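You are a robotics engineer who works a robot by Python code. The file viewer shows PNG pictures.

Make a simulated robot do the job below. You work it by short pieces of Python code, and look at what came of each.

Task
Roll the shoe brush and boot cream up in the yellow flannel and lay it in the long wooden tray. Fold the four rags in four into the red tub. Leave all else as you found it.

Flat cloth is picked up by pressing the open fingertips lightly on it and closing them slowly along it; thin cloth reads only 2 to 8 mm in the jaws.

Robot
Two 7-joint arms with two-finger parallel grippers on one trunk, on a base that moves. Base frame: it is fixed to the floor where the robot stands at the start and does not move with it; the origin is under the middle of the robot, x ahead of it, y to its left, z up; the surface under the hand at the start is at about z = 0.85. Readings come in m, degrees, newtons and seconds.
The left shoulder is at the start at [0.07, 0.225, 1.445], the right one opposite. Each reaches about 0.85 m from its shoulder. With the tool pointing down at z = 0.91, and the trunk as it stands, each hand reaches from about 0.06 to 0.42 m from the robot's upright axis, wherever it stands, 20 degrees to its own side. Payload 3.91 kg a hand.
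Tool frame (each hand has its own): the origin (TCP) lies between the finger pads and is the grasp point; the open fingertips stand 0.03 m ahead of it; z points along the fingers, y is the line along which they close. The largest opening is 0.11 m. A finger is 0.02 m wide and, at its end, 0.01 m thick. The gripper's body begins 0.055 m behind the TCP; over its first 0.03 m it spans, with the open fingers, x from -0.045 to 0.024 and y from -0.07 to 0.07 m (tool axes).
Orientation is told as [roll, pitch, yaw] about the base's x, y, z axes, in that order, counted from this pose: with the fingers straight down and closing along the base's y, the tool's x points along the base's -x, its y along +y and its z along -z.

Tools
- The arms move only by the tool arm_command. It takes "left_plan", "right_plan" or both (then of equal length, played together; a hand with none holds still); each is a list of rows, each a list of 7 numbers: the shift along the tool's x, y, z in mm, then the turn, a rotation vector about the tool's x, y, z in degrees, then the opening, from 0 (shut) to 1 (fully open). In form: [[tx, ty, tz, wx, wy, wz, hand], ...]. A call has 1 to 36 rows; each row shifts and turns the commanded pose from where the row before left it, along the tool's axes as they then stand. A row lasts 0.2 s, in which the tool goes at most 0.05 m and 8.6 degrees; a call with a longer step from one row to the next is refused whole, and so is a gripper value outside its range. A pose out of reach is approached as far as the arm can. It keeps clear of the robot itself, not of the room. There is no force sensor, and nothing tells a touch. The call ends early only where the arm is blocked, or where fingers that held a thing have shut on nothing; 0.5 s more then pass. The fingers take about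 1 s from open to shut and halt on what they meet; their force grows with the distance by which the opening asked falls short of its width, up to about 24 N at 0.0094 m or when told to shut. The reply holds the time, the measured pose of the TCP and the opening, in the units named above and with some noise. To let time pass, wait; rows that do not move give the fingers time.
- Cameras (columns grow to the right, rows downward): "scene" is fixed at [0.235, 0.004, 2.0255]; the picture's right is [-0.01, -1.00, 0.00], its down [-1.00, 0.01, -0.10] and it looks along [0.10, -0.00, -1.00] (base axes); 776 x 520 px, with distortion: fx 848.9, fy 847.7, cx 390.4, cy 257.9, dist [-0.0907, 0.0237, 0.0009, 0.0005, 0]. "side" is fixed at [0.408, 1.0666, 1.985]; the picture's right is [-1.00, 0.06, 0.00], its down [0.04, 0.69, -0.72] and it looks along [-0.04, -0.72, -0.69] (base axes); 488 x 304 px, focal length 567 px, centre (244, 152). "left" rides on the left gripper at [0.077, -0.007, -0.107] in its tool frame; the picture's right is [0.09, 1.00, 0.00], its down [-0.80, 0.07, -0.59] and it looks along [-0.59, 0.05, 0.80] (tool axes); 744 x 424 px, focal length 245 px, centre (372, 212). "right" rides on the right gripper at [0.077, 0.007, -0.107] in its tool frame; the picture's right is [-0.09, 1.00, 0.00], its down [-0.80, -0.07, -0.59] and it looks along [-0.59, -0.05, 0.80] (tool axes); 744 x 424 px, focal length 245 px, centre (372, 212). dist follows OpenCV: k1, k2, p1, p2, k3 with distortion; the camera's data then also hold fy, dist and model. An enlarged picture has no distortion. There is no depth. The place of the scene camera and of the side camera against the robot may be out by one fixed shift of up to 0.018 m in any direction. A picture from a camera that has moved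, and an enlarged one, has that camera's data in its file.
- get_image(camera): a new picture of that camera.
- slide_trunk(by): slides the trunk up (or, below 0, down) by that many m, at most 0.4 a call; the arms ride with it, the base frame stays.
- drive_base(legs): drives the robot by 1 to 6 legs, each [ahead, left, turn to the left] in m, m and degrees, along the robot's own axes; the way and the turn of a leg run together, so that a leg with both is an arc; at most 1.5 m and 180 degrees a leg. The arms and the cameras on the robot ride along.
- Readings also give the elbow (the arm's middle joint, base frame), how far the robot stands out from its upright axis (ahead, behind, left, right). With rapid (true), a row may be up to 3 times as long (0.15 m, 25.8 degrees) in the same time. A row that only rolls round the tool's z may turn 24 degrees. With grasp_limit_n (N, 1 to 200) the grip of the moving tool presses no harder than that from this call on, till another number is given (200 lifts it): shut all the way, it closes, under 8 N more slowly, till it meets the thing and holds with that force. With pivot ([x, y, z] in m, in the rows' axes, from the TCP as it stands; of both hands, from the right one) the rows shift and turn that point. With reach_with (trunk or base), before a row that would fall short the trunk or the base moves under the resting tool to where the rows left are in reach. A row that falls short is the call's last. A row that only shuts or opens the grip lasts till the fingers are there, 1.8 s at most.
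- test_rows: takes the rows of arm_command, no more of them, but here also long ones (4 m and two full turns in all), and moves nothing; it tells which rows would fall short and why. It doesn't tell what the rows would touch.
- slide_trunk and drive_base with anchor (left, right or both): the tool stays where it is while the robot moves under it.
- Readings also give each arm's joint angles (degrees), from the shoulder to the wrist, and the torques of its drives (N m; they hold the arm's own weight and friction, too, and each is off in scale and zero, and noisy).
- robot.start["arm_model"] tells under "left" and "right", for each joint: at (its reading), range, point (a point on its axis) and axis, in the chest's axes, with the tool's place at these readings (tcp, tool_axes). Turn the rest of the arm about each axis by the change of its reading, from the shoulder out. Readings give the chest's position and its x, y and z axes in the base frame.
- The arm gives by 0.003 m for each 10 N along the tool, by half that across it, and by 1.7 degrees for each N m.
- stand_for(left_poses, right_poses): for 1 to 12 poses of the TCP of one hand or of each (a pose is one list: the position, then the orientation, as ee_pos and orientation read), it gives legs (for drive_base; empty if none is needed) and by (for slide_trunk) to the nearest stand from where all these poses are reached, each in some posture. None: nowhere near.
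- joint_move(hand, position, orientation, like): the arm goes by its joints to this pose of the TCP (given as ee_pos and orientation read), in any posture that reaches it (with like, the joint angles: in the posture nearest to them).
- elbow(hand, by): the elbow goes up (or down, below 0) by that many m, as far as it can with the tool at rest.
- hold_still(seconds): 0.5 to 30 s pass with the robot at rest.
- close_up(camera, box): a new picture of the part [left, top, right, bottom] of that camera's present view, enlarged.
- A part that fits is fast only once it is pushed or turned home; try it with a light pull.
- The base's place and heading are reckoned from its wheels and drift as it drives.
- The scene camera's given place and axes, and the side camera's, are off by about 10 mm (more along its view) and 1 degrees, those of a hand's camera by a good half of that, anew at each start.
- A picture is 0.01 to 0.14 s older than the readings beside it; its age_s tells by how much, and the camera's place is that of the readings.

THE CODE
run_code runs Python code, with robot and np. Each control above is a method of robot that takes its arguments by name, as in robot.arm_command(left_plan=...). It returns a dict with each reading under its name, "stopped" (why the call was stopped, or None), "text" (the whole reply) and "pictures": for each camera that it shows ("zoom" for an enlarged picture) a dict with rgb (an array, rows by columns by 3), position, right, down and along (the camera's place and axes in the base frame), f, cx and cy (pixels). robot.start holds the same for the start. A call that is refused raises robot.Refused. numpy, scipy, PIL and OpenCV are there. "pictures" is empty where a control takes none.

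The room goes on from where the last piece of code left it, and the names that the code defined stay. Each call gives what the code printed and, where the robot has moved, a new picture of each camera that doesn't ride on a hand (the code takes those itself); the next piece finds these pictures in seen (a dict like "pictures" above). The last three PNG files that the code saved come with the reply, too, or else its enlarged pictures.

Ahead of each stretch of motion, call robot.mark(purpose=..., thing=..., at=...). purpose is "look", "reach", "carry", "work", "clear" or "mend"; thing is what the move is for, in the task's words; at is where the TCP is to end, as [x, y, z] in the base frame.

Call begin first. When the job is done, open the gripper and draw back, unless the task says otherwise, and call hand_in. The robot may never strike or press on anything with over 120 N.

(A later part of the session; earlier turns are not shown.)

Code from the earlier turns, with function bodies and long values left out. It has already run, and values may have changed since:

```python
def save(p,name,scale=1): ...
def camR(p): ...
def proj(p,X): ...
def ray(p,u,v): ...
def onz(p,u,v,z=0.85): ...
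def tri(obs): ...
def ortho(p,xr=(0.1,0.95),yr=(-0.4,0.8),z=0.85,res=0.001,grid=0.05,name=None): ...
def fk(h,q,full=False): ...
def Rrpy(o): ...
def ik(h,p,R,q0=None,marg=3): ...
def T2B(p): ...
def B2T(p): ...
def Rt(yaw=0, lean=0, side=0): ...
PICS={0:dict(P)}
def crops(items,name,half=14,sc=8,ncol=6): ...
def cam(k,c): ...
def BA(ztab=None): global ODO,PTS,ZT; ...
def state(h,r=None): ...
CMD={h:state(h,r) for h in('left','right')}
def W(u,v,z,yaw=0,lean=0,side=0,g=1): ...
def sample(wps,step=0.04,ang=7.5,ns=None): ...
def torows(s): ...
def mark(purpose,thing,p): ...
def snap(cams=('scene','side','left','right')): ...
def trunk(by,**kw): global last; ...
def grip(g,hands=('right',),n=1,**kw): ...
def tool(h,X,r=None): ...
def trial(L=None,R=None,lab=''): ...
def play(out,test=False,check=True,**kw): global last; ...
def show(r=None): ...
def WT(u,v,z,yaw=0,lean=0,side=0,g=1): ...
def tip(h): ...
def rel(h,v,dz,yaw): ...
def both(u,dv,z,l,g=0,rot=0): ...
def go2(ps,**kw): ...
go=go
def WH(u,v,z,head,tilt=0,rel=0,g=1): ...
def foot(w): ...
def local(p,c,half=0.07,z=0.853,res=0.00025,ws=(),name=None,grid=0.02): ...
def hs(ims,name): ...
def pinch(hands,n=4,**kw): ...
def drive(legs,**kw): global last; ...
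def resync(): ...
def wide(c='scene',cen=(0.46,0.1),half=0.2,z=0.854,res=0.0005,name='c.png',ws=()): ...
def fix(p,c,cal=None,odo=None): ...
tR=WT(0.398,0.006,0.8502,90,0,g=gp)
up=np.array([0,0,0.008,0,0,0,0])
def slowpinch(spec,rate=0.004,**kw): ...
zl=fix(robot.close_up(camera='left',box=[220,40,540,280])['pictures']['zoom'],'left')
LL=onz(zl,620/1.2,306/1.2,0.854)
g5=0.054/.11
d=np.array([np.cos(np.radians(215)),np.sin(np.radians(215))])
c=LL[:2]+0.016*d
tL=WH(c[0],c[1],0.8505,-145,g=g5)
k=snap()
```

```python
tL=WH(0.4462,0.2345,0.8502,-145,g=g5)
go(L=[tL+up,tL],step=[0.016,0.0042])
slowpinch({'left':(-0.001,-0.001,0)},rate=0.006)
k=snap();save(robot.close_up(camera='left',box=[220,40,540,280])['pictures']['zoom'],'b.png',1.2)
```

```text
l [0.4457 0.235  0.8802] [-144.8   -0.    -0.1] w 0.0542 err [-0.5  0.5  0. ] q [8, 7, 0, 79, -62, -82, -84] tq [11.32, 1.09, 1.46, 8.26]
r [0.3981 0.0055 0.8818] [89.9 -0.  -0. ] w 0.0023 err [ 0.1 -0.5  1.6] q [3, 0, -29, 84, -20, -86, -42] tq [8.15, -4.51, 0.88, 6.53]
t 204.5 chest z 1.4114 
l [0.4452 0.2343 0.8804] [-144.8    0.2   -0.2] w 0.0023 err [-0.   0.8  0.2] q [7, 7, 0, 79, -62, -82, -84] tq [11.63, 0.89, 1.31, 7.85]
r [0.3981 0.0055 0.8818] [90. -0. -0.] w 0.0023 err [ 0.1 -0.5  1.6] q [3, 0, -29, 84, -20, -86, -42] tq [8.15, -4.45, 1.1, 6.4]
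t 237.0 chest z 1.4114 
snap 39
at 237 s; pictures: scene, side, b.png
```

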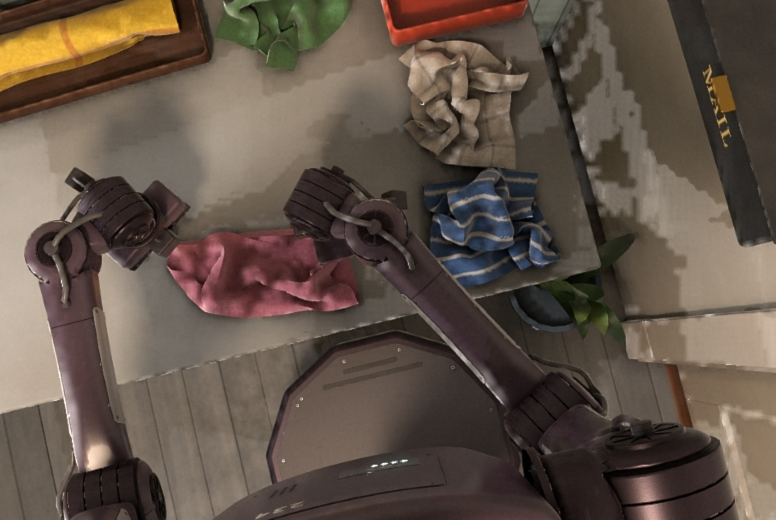

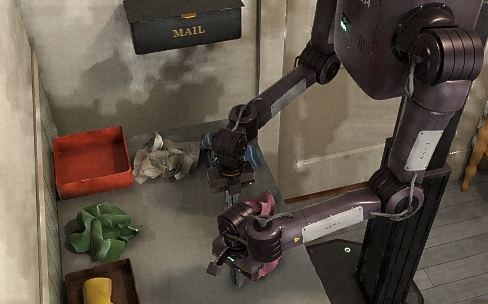

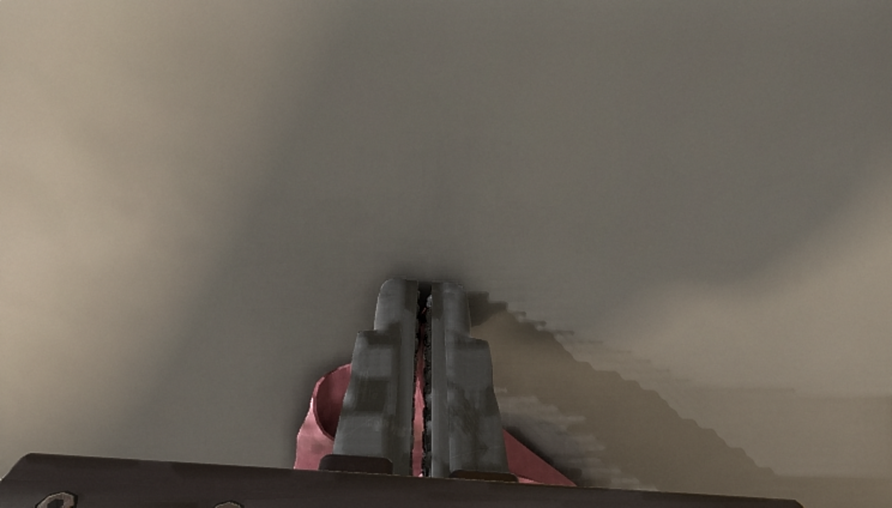

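```python
Lw=[WT(0.45,0.233,0.89,-143,2,g=0),WT(0.50,0.232,1.01,-135,18,g=0),WT(0.585,0.232,1.135,-125,30,g=0)]
Rw=[WT(0.41,0.007,0.88,90,2,g=0),WT(0.485,0.01,0.995,90,18,g=0),WT(0.58,0.01,1.118,90,30,g=0)]
mark('carry','pink rag',Rw[-1])
go(L=Lw,R=Rw,step=[0.014,0.028,0.028])
k=snap();save(PICS[k]['right'],'a.png',1.2);save(PICS[k]['left'],'b.png',1.2)
save(robot.close_up(camera='side',box=[110,130,290,290])['pictures']['zoom'],'c.png',2)
```

```text
l [0.5697 0.2332 1.162 ] [-125.    30.1   -0. ] w 0.0023 err [-0.3  1.2  1. ] q [21, -9, 12, 107, -50, -99, -89] tq [13.44, -0.56, -1.76, 7.71]
r [0.5644 0.0096 1.1446] [90. 30. -0.] w 0.0023 err [-0.6 -0.4  0.6] q [27, 0, -30, 98, -20, -95, -40] tq [15.59, -4.61, 2.5, 7.07]
t 240.4 chest z 1.4115 
snap 40
at 242 s; pictures: scene, side, a.png, b.png, c.png
```

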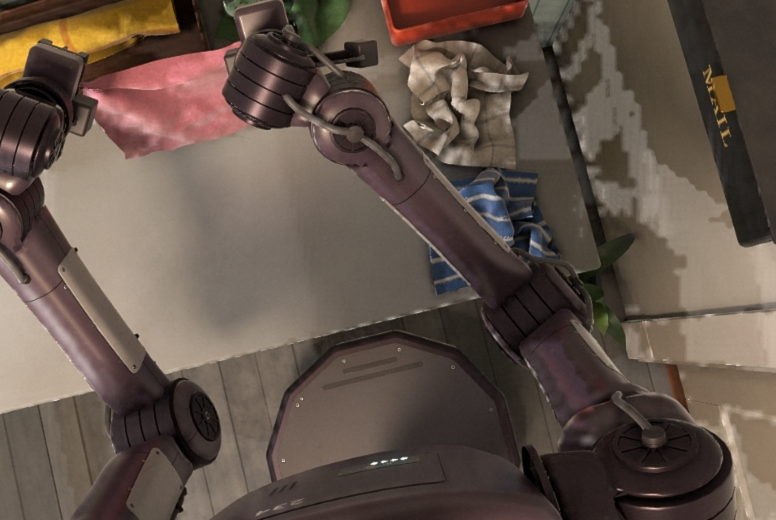

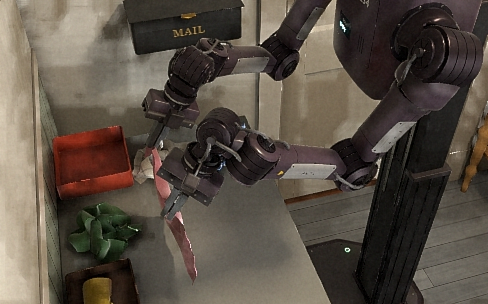

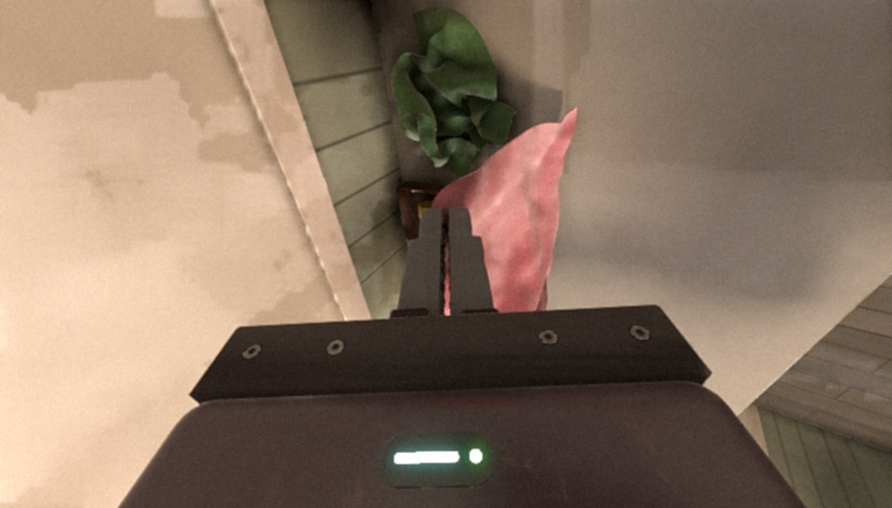

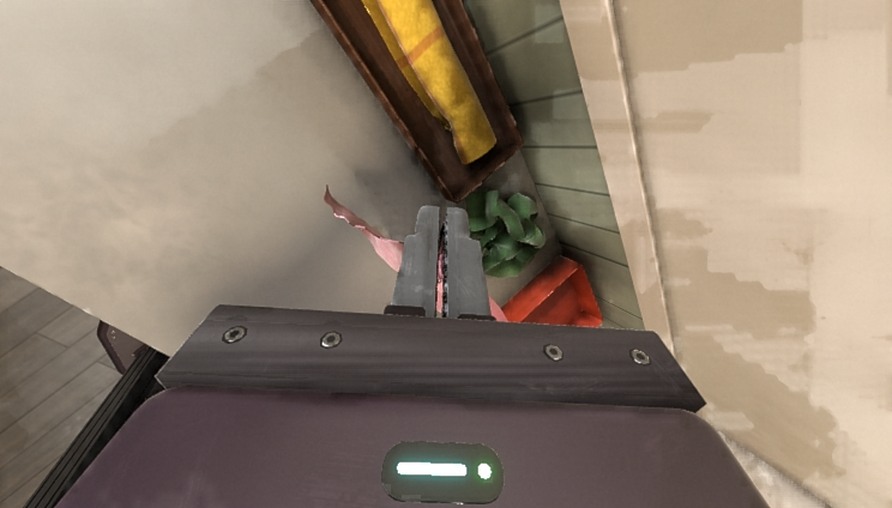

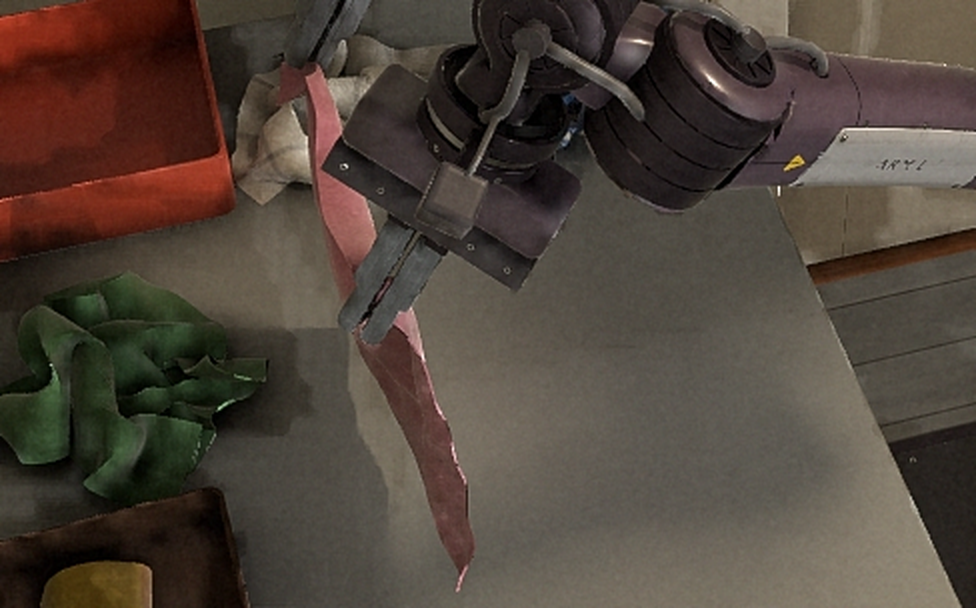

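```python
zs=fix(robot.close_up(camera='side',box=[110,130,290,290])['pictures']['zoom'],'side')
print('BL',tri([(zs,458/2,592/2),(cam(k,'scene'),127,157),(cam(k,'left'),327/1.2,185/1.2)]))
pth=[(0.595,1.095,30),(0.545,1.068,29),(0.47,1.02,26),(0.39,0.968,17),(0.335,0.935,8)]
Lw=[WT(u+0.003,0.232,z+0.012,-120,l,g=0) for u,z,l in pth];Rw=[WT(u,0.01,z,90,l,g=0) for u,z,l in pth]
mark('work','pink rag',Rw[-1])
go(L=Lw,R=Rw,step=0.02)
k=snap()
hs([wide(name=None,cen=(0.43,0.12),half=0.17,res=0.0004),wide('side',name=None,cen=(0.43,0.12),half=0.17,res=0.0004)],'c.png')
```

```text
BL (array([0.55237426, 0.25406415, 0.90936587]), [0.0025, 0.0019, 0.004])
l [0.334  0.2326 0.977 ] [-120.     8.2    0.2] w 0.0023 err [0.2 0.6 0.3] q [-22, -8, 11, 122, -54, -92, -80] tq [4.4, -1.43, -0.58, 8.51]
r [0.3309 0.0089 0.964 ] [90.   8.3 -0.1] w 0.0023 err [ 0.1 -1.1 -0.7] q [-6, 11, -40, 111, -18, -94, -32] tq [6.01, -4.67, 1.41, 7.77]
t 247.6 chest z 1.4115 
snap 41
at 248 s; pictures: scene, side, c.png
```

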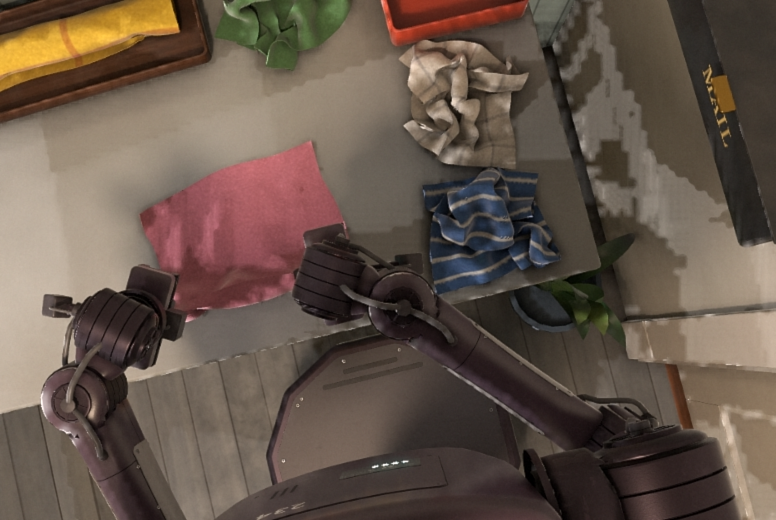

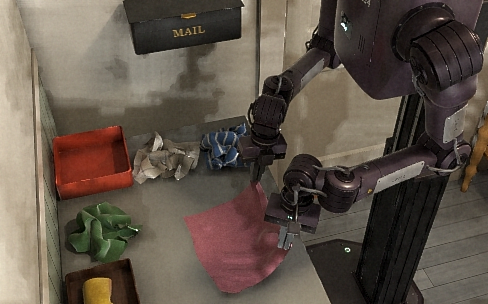

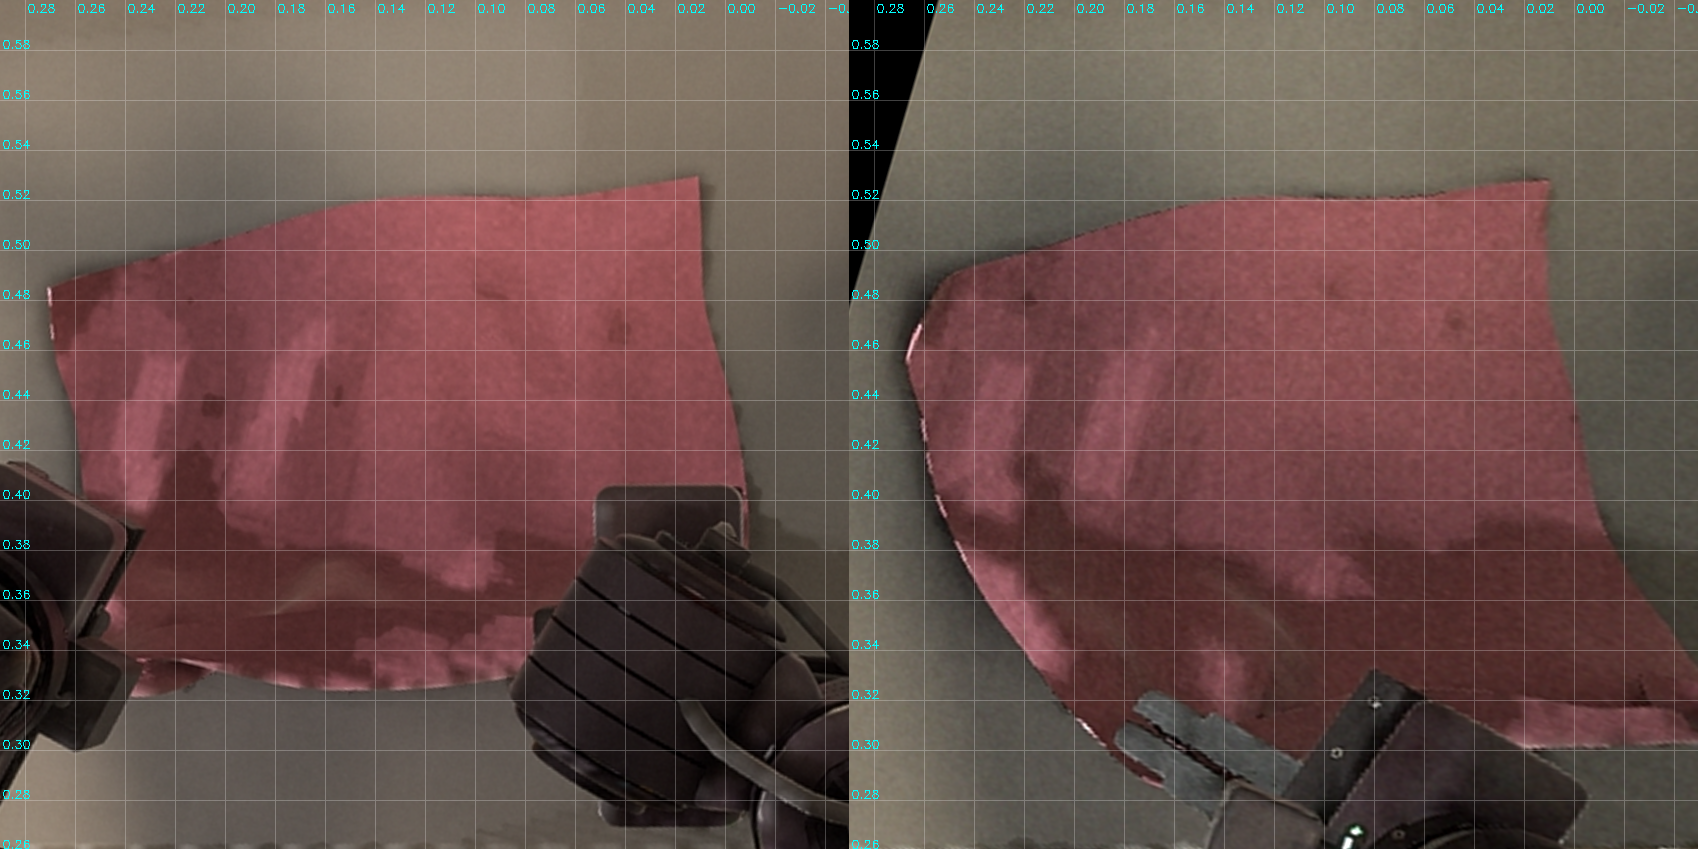

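```python
Rw=[WT(0.38,0.012,0.945,93,8,g=0),WT(0.44,0.017,0.935,96,6,g=0),WT(0.485,0.021,0.895,98,3,g=0),WT(0.502,0.022,0.864,98,0,g=0)]
Lw=[WT(0.37,0.235,0.945,-122,8,g=0),WT(0.42,0.241,0.925,-125,6,g=0),WT(0.456,0.245,0.89,-127,3,g=0),WT(0.470,0.246,0.864,-127,0,g=0)]
mark('work','pink rag',Rw[-1])
go(L=Lw,R=Rw,step=0.016)
k=snap();save(PICS[k]['right'],'a.png',1.2);save(PICS[k]['left'],'b.png',1.2)
hs([wide(name=None,cen=(0.45,0.13),half=0.17,res=0.0004),wide('side',name=None,cen=(0.45,0.13),half=0.17,res=0.0004)],'c.png')
```

```text
l [0.4702 0.2479 0.8942] [-126.9    0.2   -0.2] w 0.0023 err [0.2 1.9 0.2] q [8, 3, 5, 80, -47, -87, -85] tq [11.15, 0.34, 0.81, 8.67]
r [0.5024 0.0225 0.8932] [98.2  0.  -0.3] w 0.0023 err [ 0.4  0.5 -0.8] q [22, -7, -25, 61, -21, -83, -51] tq [15.05, -6.17, 1.08, 7.79]
t 251.1 chest z 1.4115 
snap 42
at 251 s; pictures: scene, side, a.png, b.png, c.png
```

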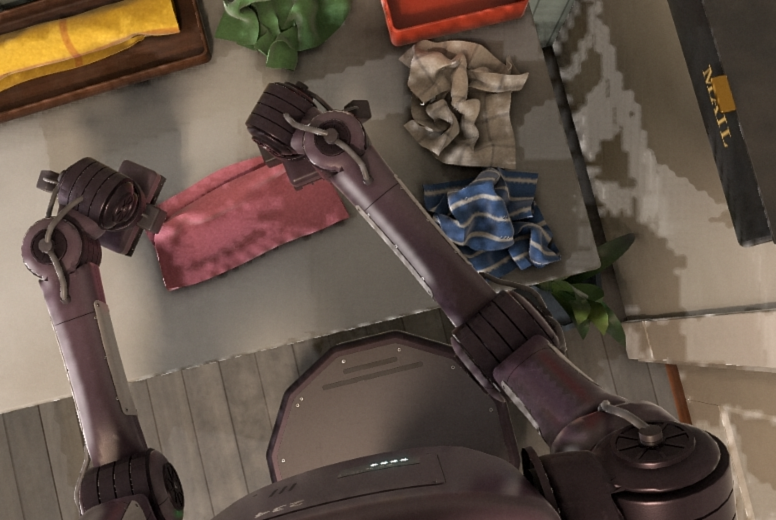

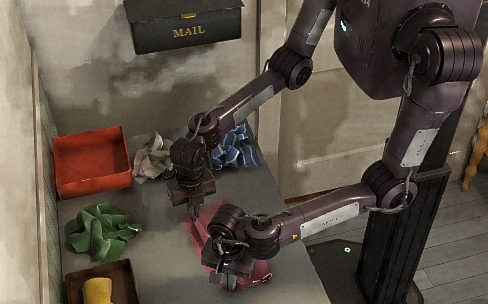

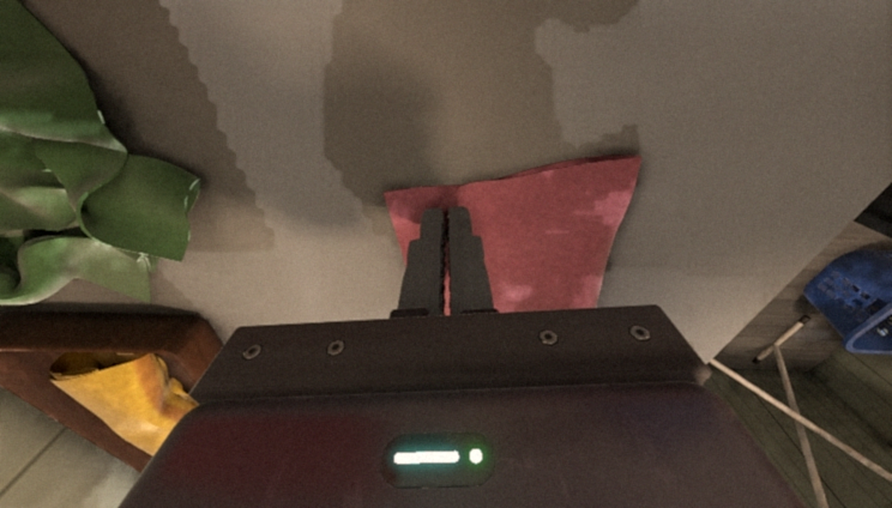

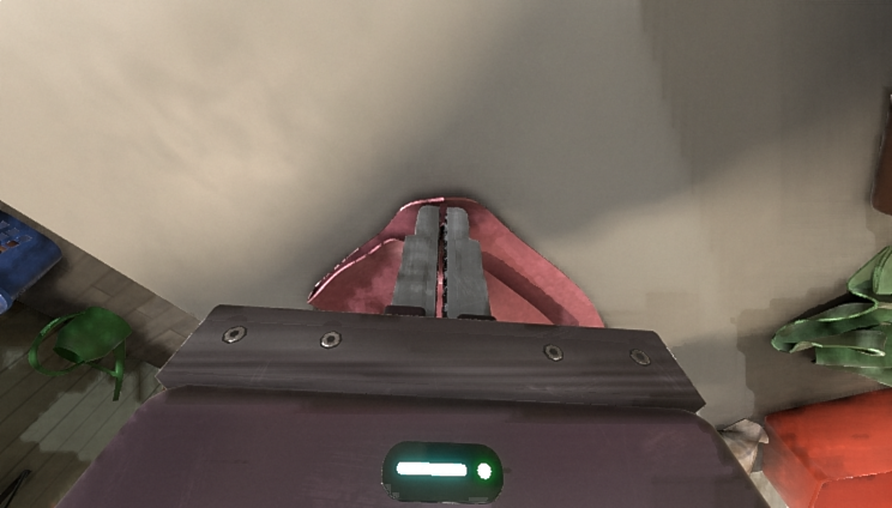

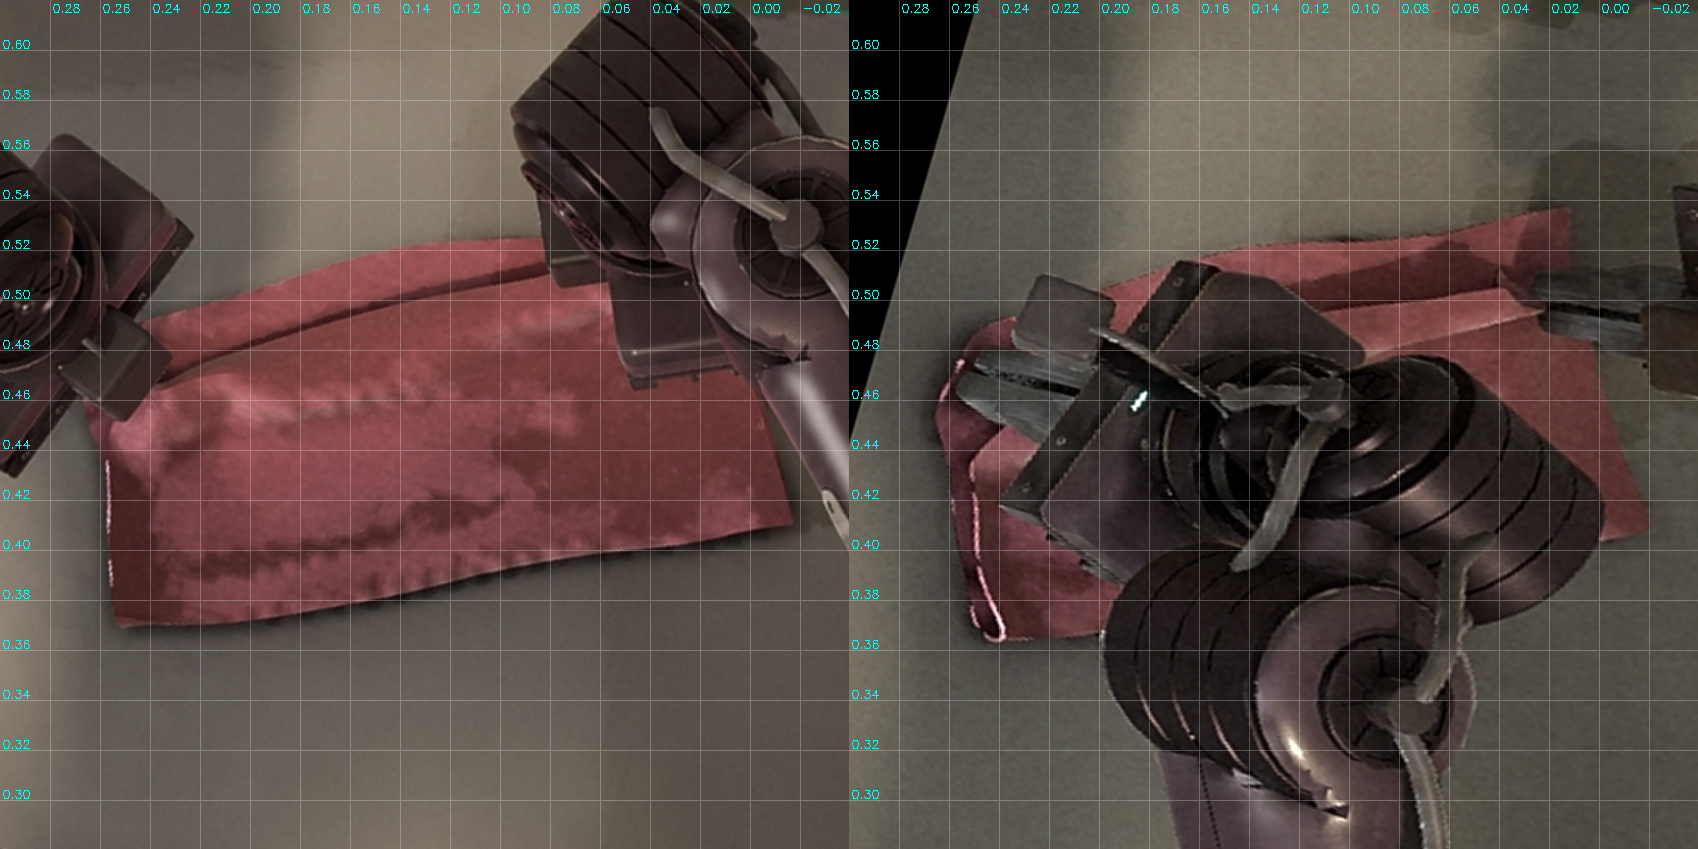

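```python
go(R=[WT(0.512,0.0235,0.860,98,0,g=0),WT(0.512,0.0235,0.8548,98,0,g=0)],L=[WT(0.479,0.248,0.862,-127,0,g=0),WT(0.480,0.248,0.857,-127,0,g=0)],step=0.005)
g1=0.028/.11;g2=0.044/.11
mark('clear','pink rag',WT(0.47,0.0,0.93))
go(R=[WT(0.522,0.025,0.8548,98,0,g=g1),WT(0.524,0.025,0.856,98,0,g=g1),WT(0.525,0.022,0.895,96,0,g=g1),WT(0.48,-0.05,0.935,70,8,g=0.5)],
   L=[WT(0.482,0.251,0.857,-127,0,g=g2),WT(0.484,0.253,0.858,-127,0,g=g2),WT(0.487,0.26,0.895,-125,0,g=g2),WT(0.48,0.33,0.94,-100,5,g=g2)],ns=[5,2,2,3],step=0.03)
k=snap();save(PICS[k]['right'],'a.png',1.2);save(PICS[k]['left'],'b.png',1.2)
hs([wide(name=None,cen=(0.45,0.13),half=0.17,res=0.0004),wide('side',name=None,cen=(0.45,0.13),half=0.17,res=0.0004)],'c.png')
```

```text
l [0.48   0.2496 0.887 ] [-126.8    0.2   -0.2] w 0.0023 err [0.  1.6 0. ] q [10, 4, 4, 76, -46, -85, -85] tq [11.66, 1.17, 1.03, 8.77]
r [0.5118 0.0236 0.8849] [98.2  0.  -0.3] w 0.0023 err [-0.2  0.1  0.1] q [25, -8, -25, 56, -21, -81, -52] tq [15.51, -7.15, 1.32, 7.59]
t 252.7 chest z 1.4115 
l [0.4767 0.3311 0.9702] [-99.8   4.9   0.1] w 0.0437 err [-0.7  1.1  0.3] q [9, -4, 24, 93, -44, -97, -80] tq [10.95, 1.37, -0.64, 8.75]
r [ 0.4755 -0.0504  0.9644] [70.1  8.1 -0.2] w 0.0554 err [-0.4 -0.4 -0.3] q [7, 0, -20, 93, -15, -92, -35] tq [12.36, -4.64, 1.3, 7.71]
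t 256.7 chest z 1.4115 
snap 43
at 257 s; pictures: scene, side, a.png, b.png, c.png
```

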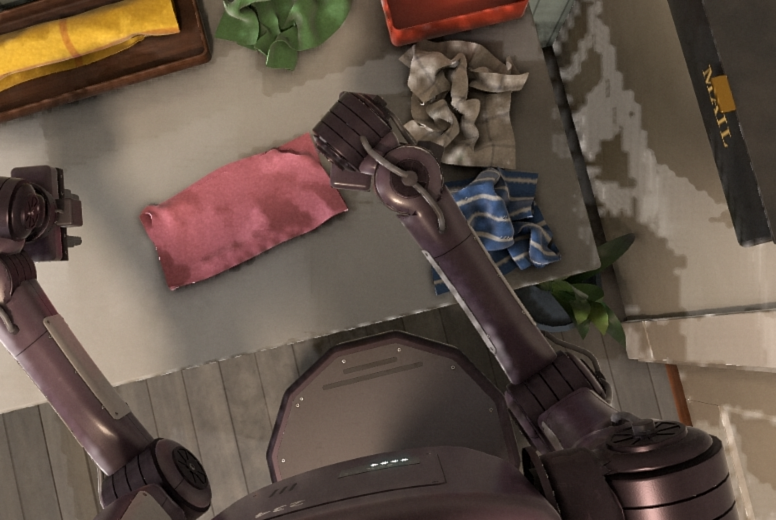

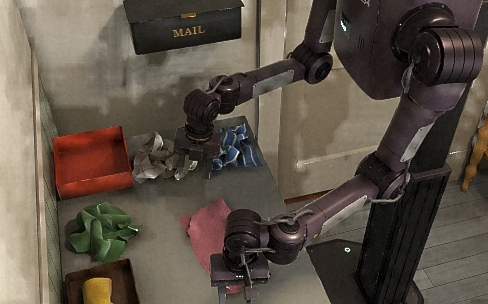

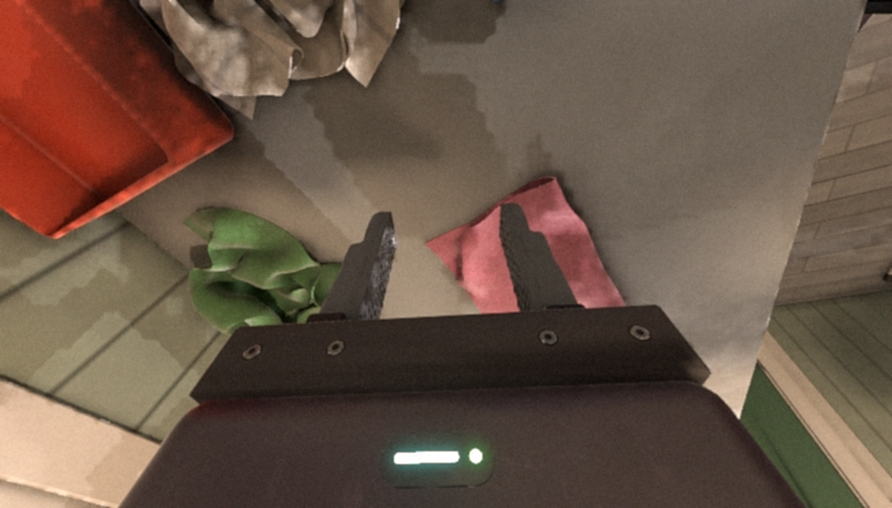

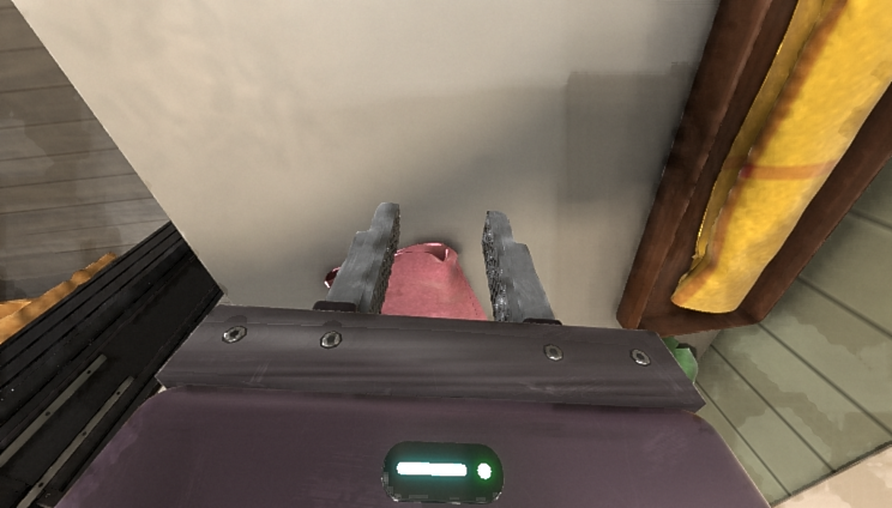

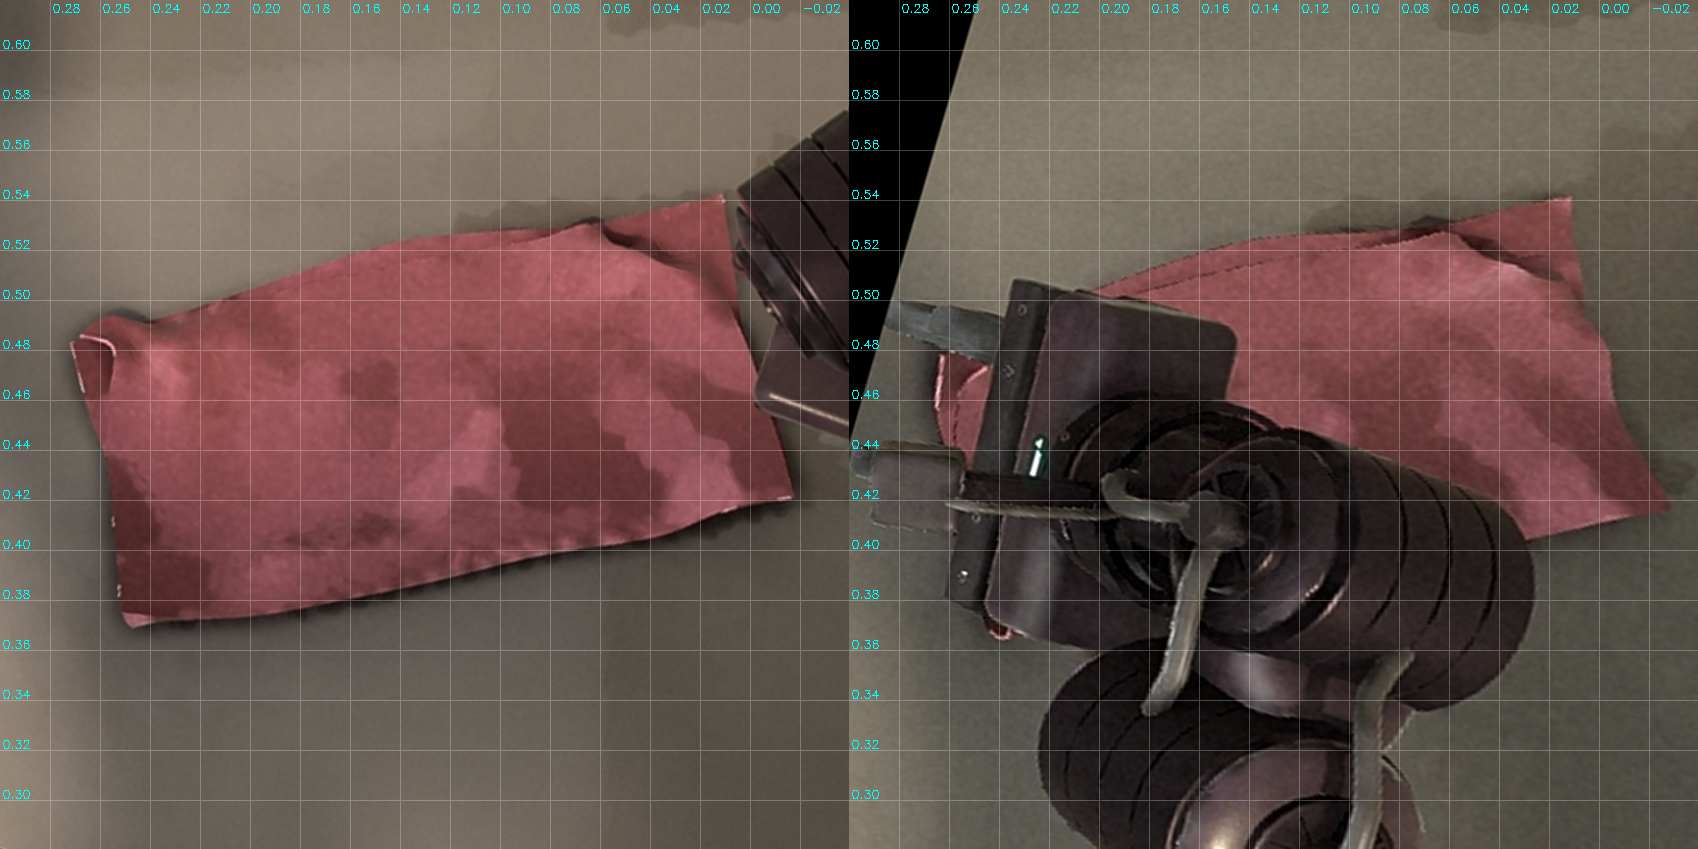

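```python
zt=fix(robot.close_up(camera='side',box=[40,110,150,210])['pictures']['zoom'],'side');save(zt,'a.png',2)
hs([local(zt,(0.73,-0.23),0.13,z=0.911,res=0.0004),local(zt,(0.73,-0.23),0.13,z=0.854,res=0.0004)],'b.png')
sc,sd=cam(0,'scene'),cam(0,'side')
print('mailbox latch',tri([(sc,722,92),(sd,188.5,15.5)]))
print('mail L letter',tri([(sc,726,143),(sd,203,30)]),'M',tri([(sc,713,74),(sd,176,32)]))
print('mailbox lower near',tri([(sc,741,245),(sd,241,35)]))
print('skirting at floor',onz(sd,288,203,0),onz(sd,375,186,0),onz(sc,690,470,0))
```

```text
mailbox latch (array([ 0.39778887, -0.43255781,  1.16935859]), [0.0016, 0.0016])
mail L letter (array([ 0.35428578, -0.45065308,  1.10437386]), [0.0003, 0.0003]) M (array([ 0.43289685, -0.45673754,  1.10797598]), [0.0009, 0.0009])
mailbox lower near (array([ 0.23999145, -0.45092534,  1.06743296]), [0.0005, 0.0005])
skirting at floor [-0.03825884 -0.65093599  0.        ] [-0.47175794 -0.63648151  0.        ] [-0.23835125 -0.6421914   0.        ]
at 257 s; pictures: a.png, b.png
```

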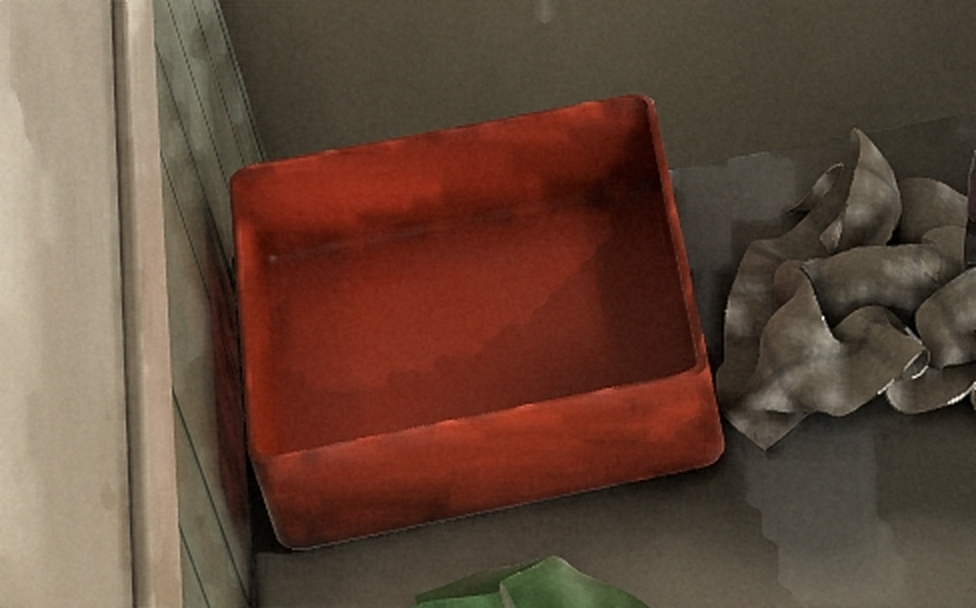

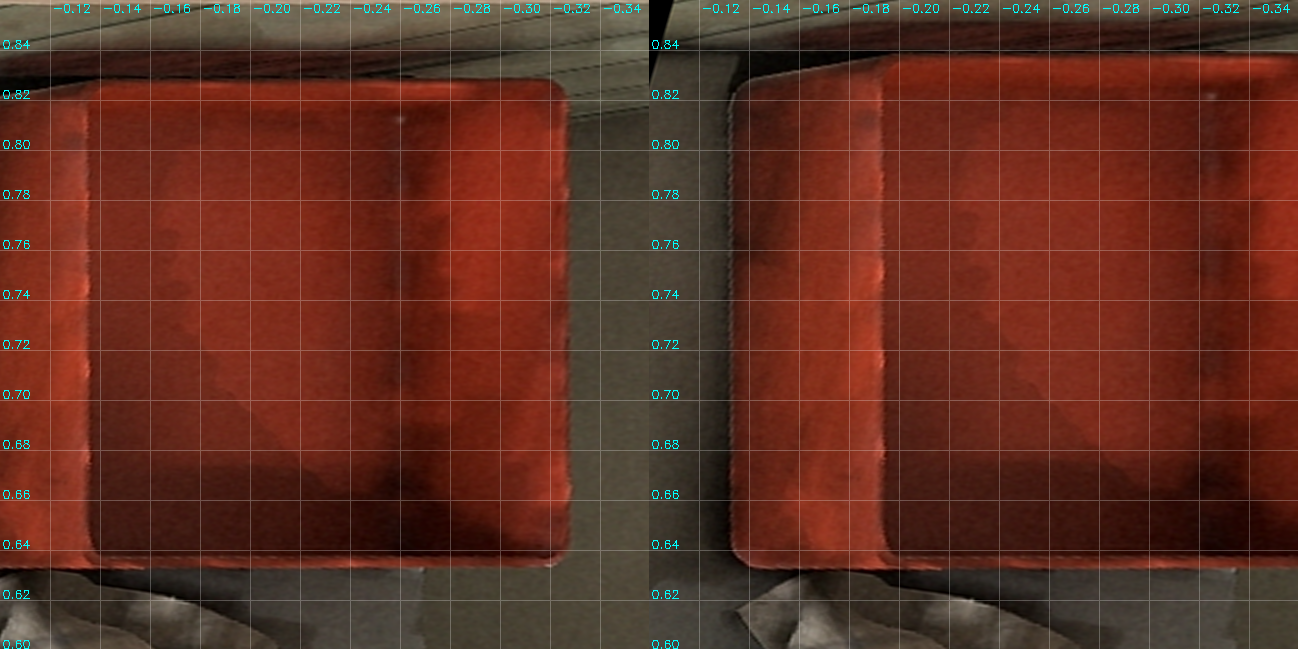

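```python
g8=0.085/.11
tR=WT(0.454,0.1277,0.8515,11.3,0,g=g8)
mark('reach','pink rag',tR)
go(R=[WT(0.462,0.05,0.915,35,6,g=g8),WT(0.454,0.1277,0.885,11.3,0,g=g8),tR+up,tR],L=[WT(0.47,0.36,0.95,-90,5,g=0.4)]*4,step=[0.035,0.03,0.014,0.0042])
k=snap();save(PICS[k]['right'],'a.png',1.2)
```

```text
13 rows: right hand would fall short: row 8 (row 8: the arm would meet the robot's body; short by 0.022 m and 6.0 degrees; another posture of the arm reaches the last pose; with reach_with the robot looks for a place from which the rows are in reach)
Traceback (most recent call last):
  File "code73", line 5, in <module>
    go(R=[WT(0.462,0.05,0.915,35,6,g=g8),WT(0.454,0.1277,0.885,11.3,0,g=g8),tR+up,tR],L=[WT(0.47,0.36,0.95,-90,5,g=0.4)]*4,step=[0.035,0.03,0.014,0.0042])
    ~~^^^^^^^^^^^^^^^^^^^^^^^^^^^^^^^^^^^^^^^^^^^^^^^^^^^^^^^^^^^^^^^^^^^^^^^^^^^^^^^^^^^^^^^^^^^^^^^^^^^^^^^^^^^^^^^^^^^^^^^^^^^^^^^^^^^^^^^^^^^^^^^^^^^^
  File "code23", line 26, in go
    return play(sample(w,step,ang,ns),test,**kw)
  File "code23", line 13, in play
    if not ok: raise RuntimeError('dry run failed, nothing moved')
               ^^^^^^^^^^^^^^^^^^^^^^^^^^^^^^^^^^^^^^^^^^^^^^^^^^^
RuntimeError: dry run failed, nothing moved
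at 257 s; pictures: scene, side
```

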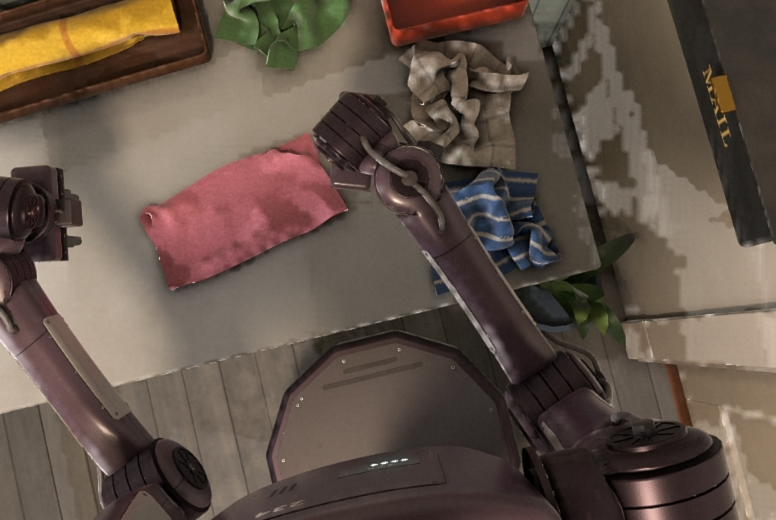

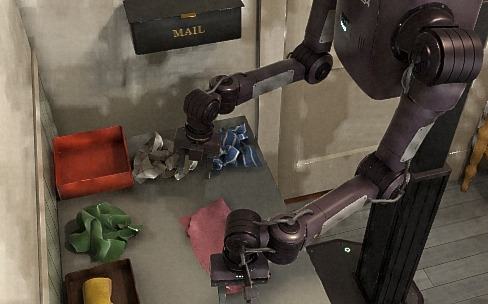

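```python
Lp=WT(0.47,0.36,0.95,-90,5,g=0.4)
app=[WT(0.462,0.05,0.90,35,6,6,g=g8),WT(0.454,0.125,0.875,13,2,4,g=g8),tR+up,tR]
lift=[WT(0.456,0.125,0.88,11,1,2,g=0),WT(0.49,0.09,0.96,25,10,10,g=0),WT(0.56,0.0,1.02,50,20,10,g=0)]
go(R=app,L=[Lp]*4,step=[0.035,0.03,0.014,0.0042],test=True)
go(R=app+lift,L=[Lp]*7,step=[0.035,0.03,0.014,0.0042,0.02,0.03,0.03],test=True)
```

```text
13 rows: every row is in reach
24 rows: every row is in reach
at 257 s; pictures: scene, side
```

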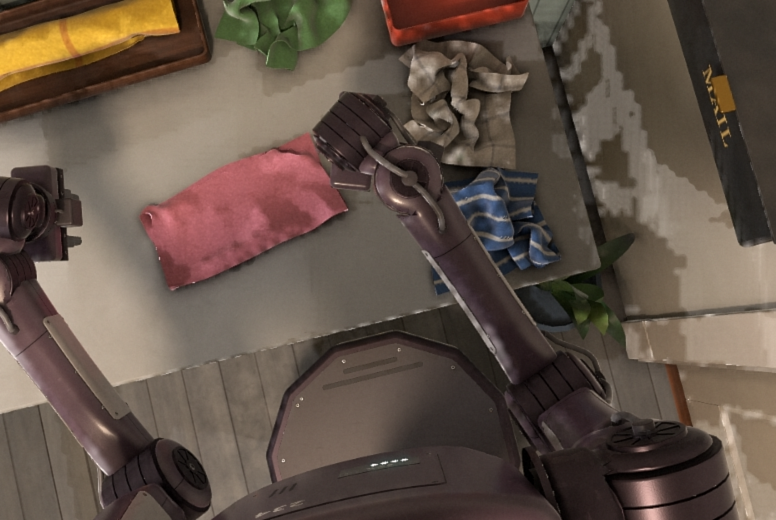

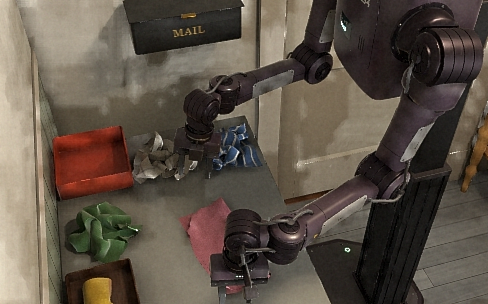

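```python
go(R=app,step=[0.035,0.03,0.014,0.0042])
mark('work','pink rag',tR)
pinch(['right'],n=4)
k=snap();save(PICS[k]['right'],'a.png',1.5);save(robot.close_up(camera='left',box=[240,130,480,280])['pictures']['zoom'],'b.png',1.2)
hs([wide(name=None,cen=(0.45,0.13),half=0.17,res=0.0004),wide('side',name=None,cen=(0.45,0.13),half=0.17,res=0.0004)],'c.png')
```

```text
l [0.4762 0.3309 0.9707] [-99.8   4.9   0.1] w 0.0437 err [-1.2  0.9  0.8] q [9, -4, 24, 93, -44, -97, -80] tq [11.27, 2.15, -0.79, 8.26]
r [0.4542 0.1275 0.8822] [11.2 -0.  -0. ] w 0.0846 err [ 0.2 -0.2  0.7] q [42, -13, -56, 37, -60, -58, 96] tq [15.95, -8.58, 2.8, 5.11]
t 261.5 chest z 1.4115 
l [0.4763 0.3313 0.9704] [-99.8   4.9  -0. ] w 0.0437 err [-1.   1.3  0.5] q [9, -4, 24, 93, -44, -97, -80] tq [11.25, 1.81, -0.85, 8.56]
r [0.4549 0.1277 0.8821] [11.4 -0.  -0. ] w 0.0043 err [ 0.9 -0.   0.6] q [42, -13, -56, 36, -60, -58, 96] tq [14.3, -8.42, 2.75, 4.95]
t 269.2 chest z 1.4114 
snap 44
at 269 s; pictures: scene, side, a.png, b.png, c.png
```

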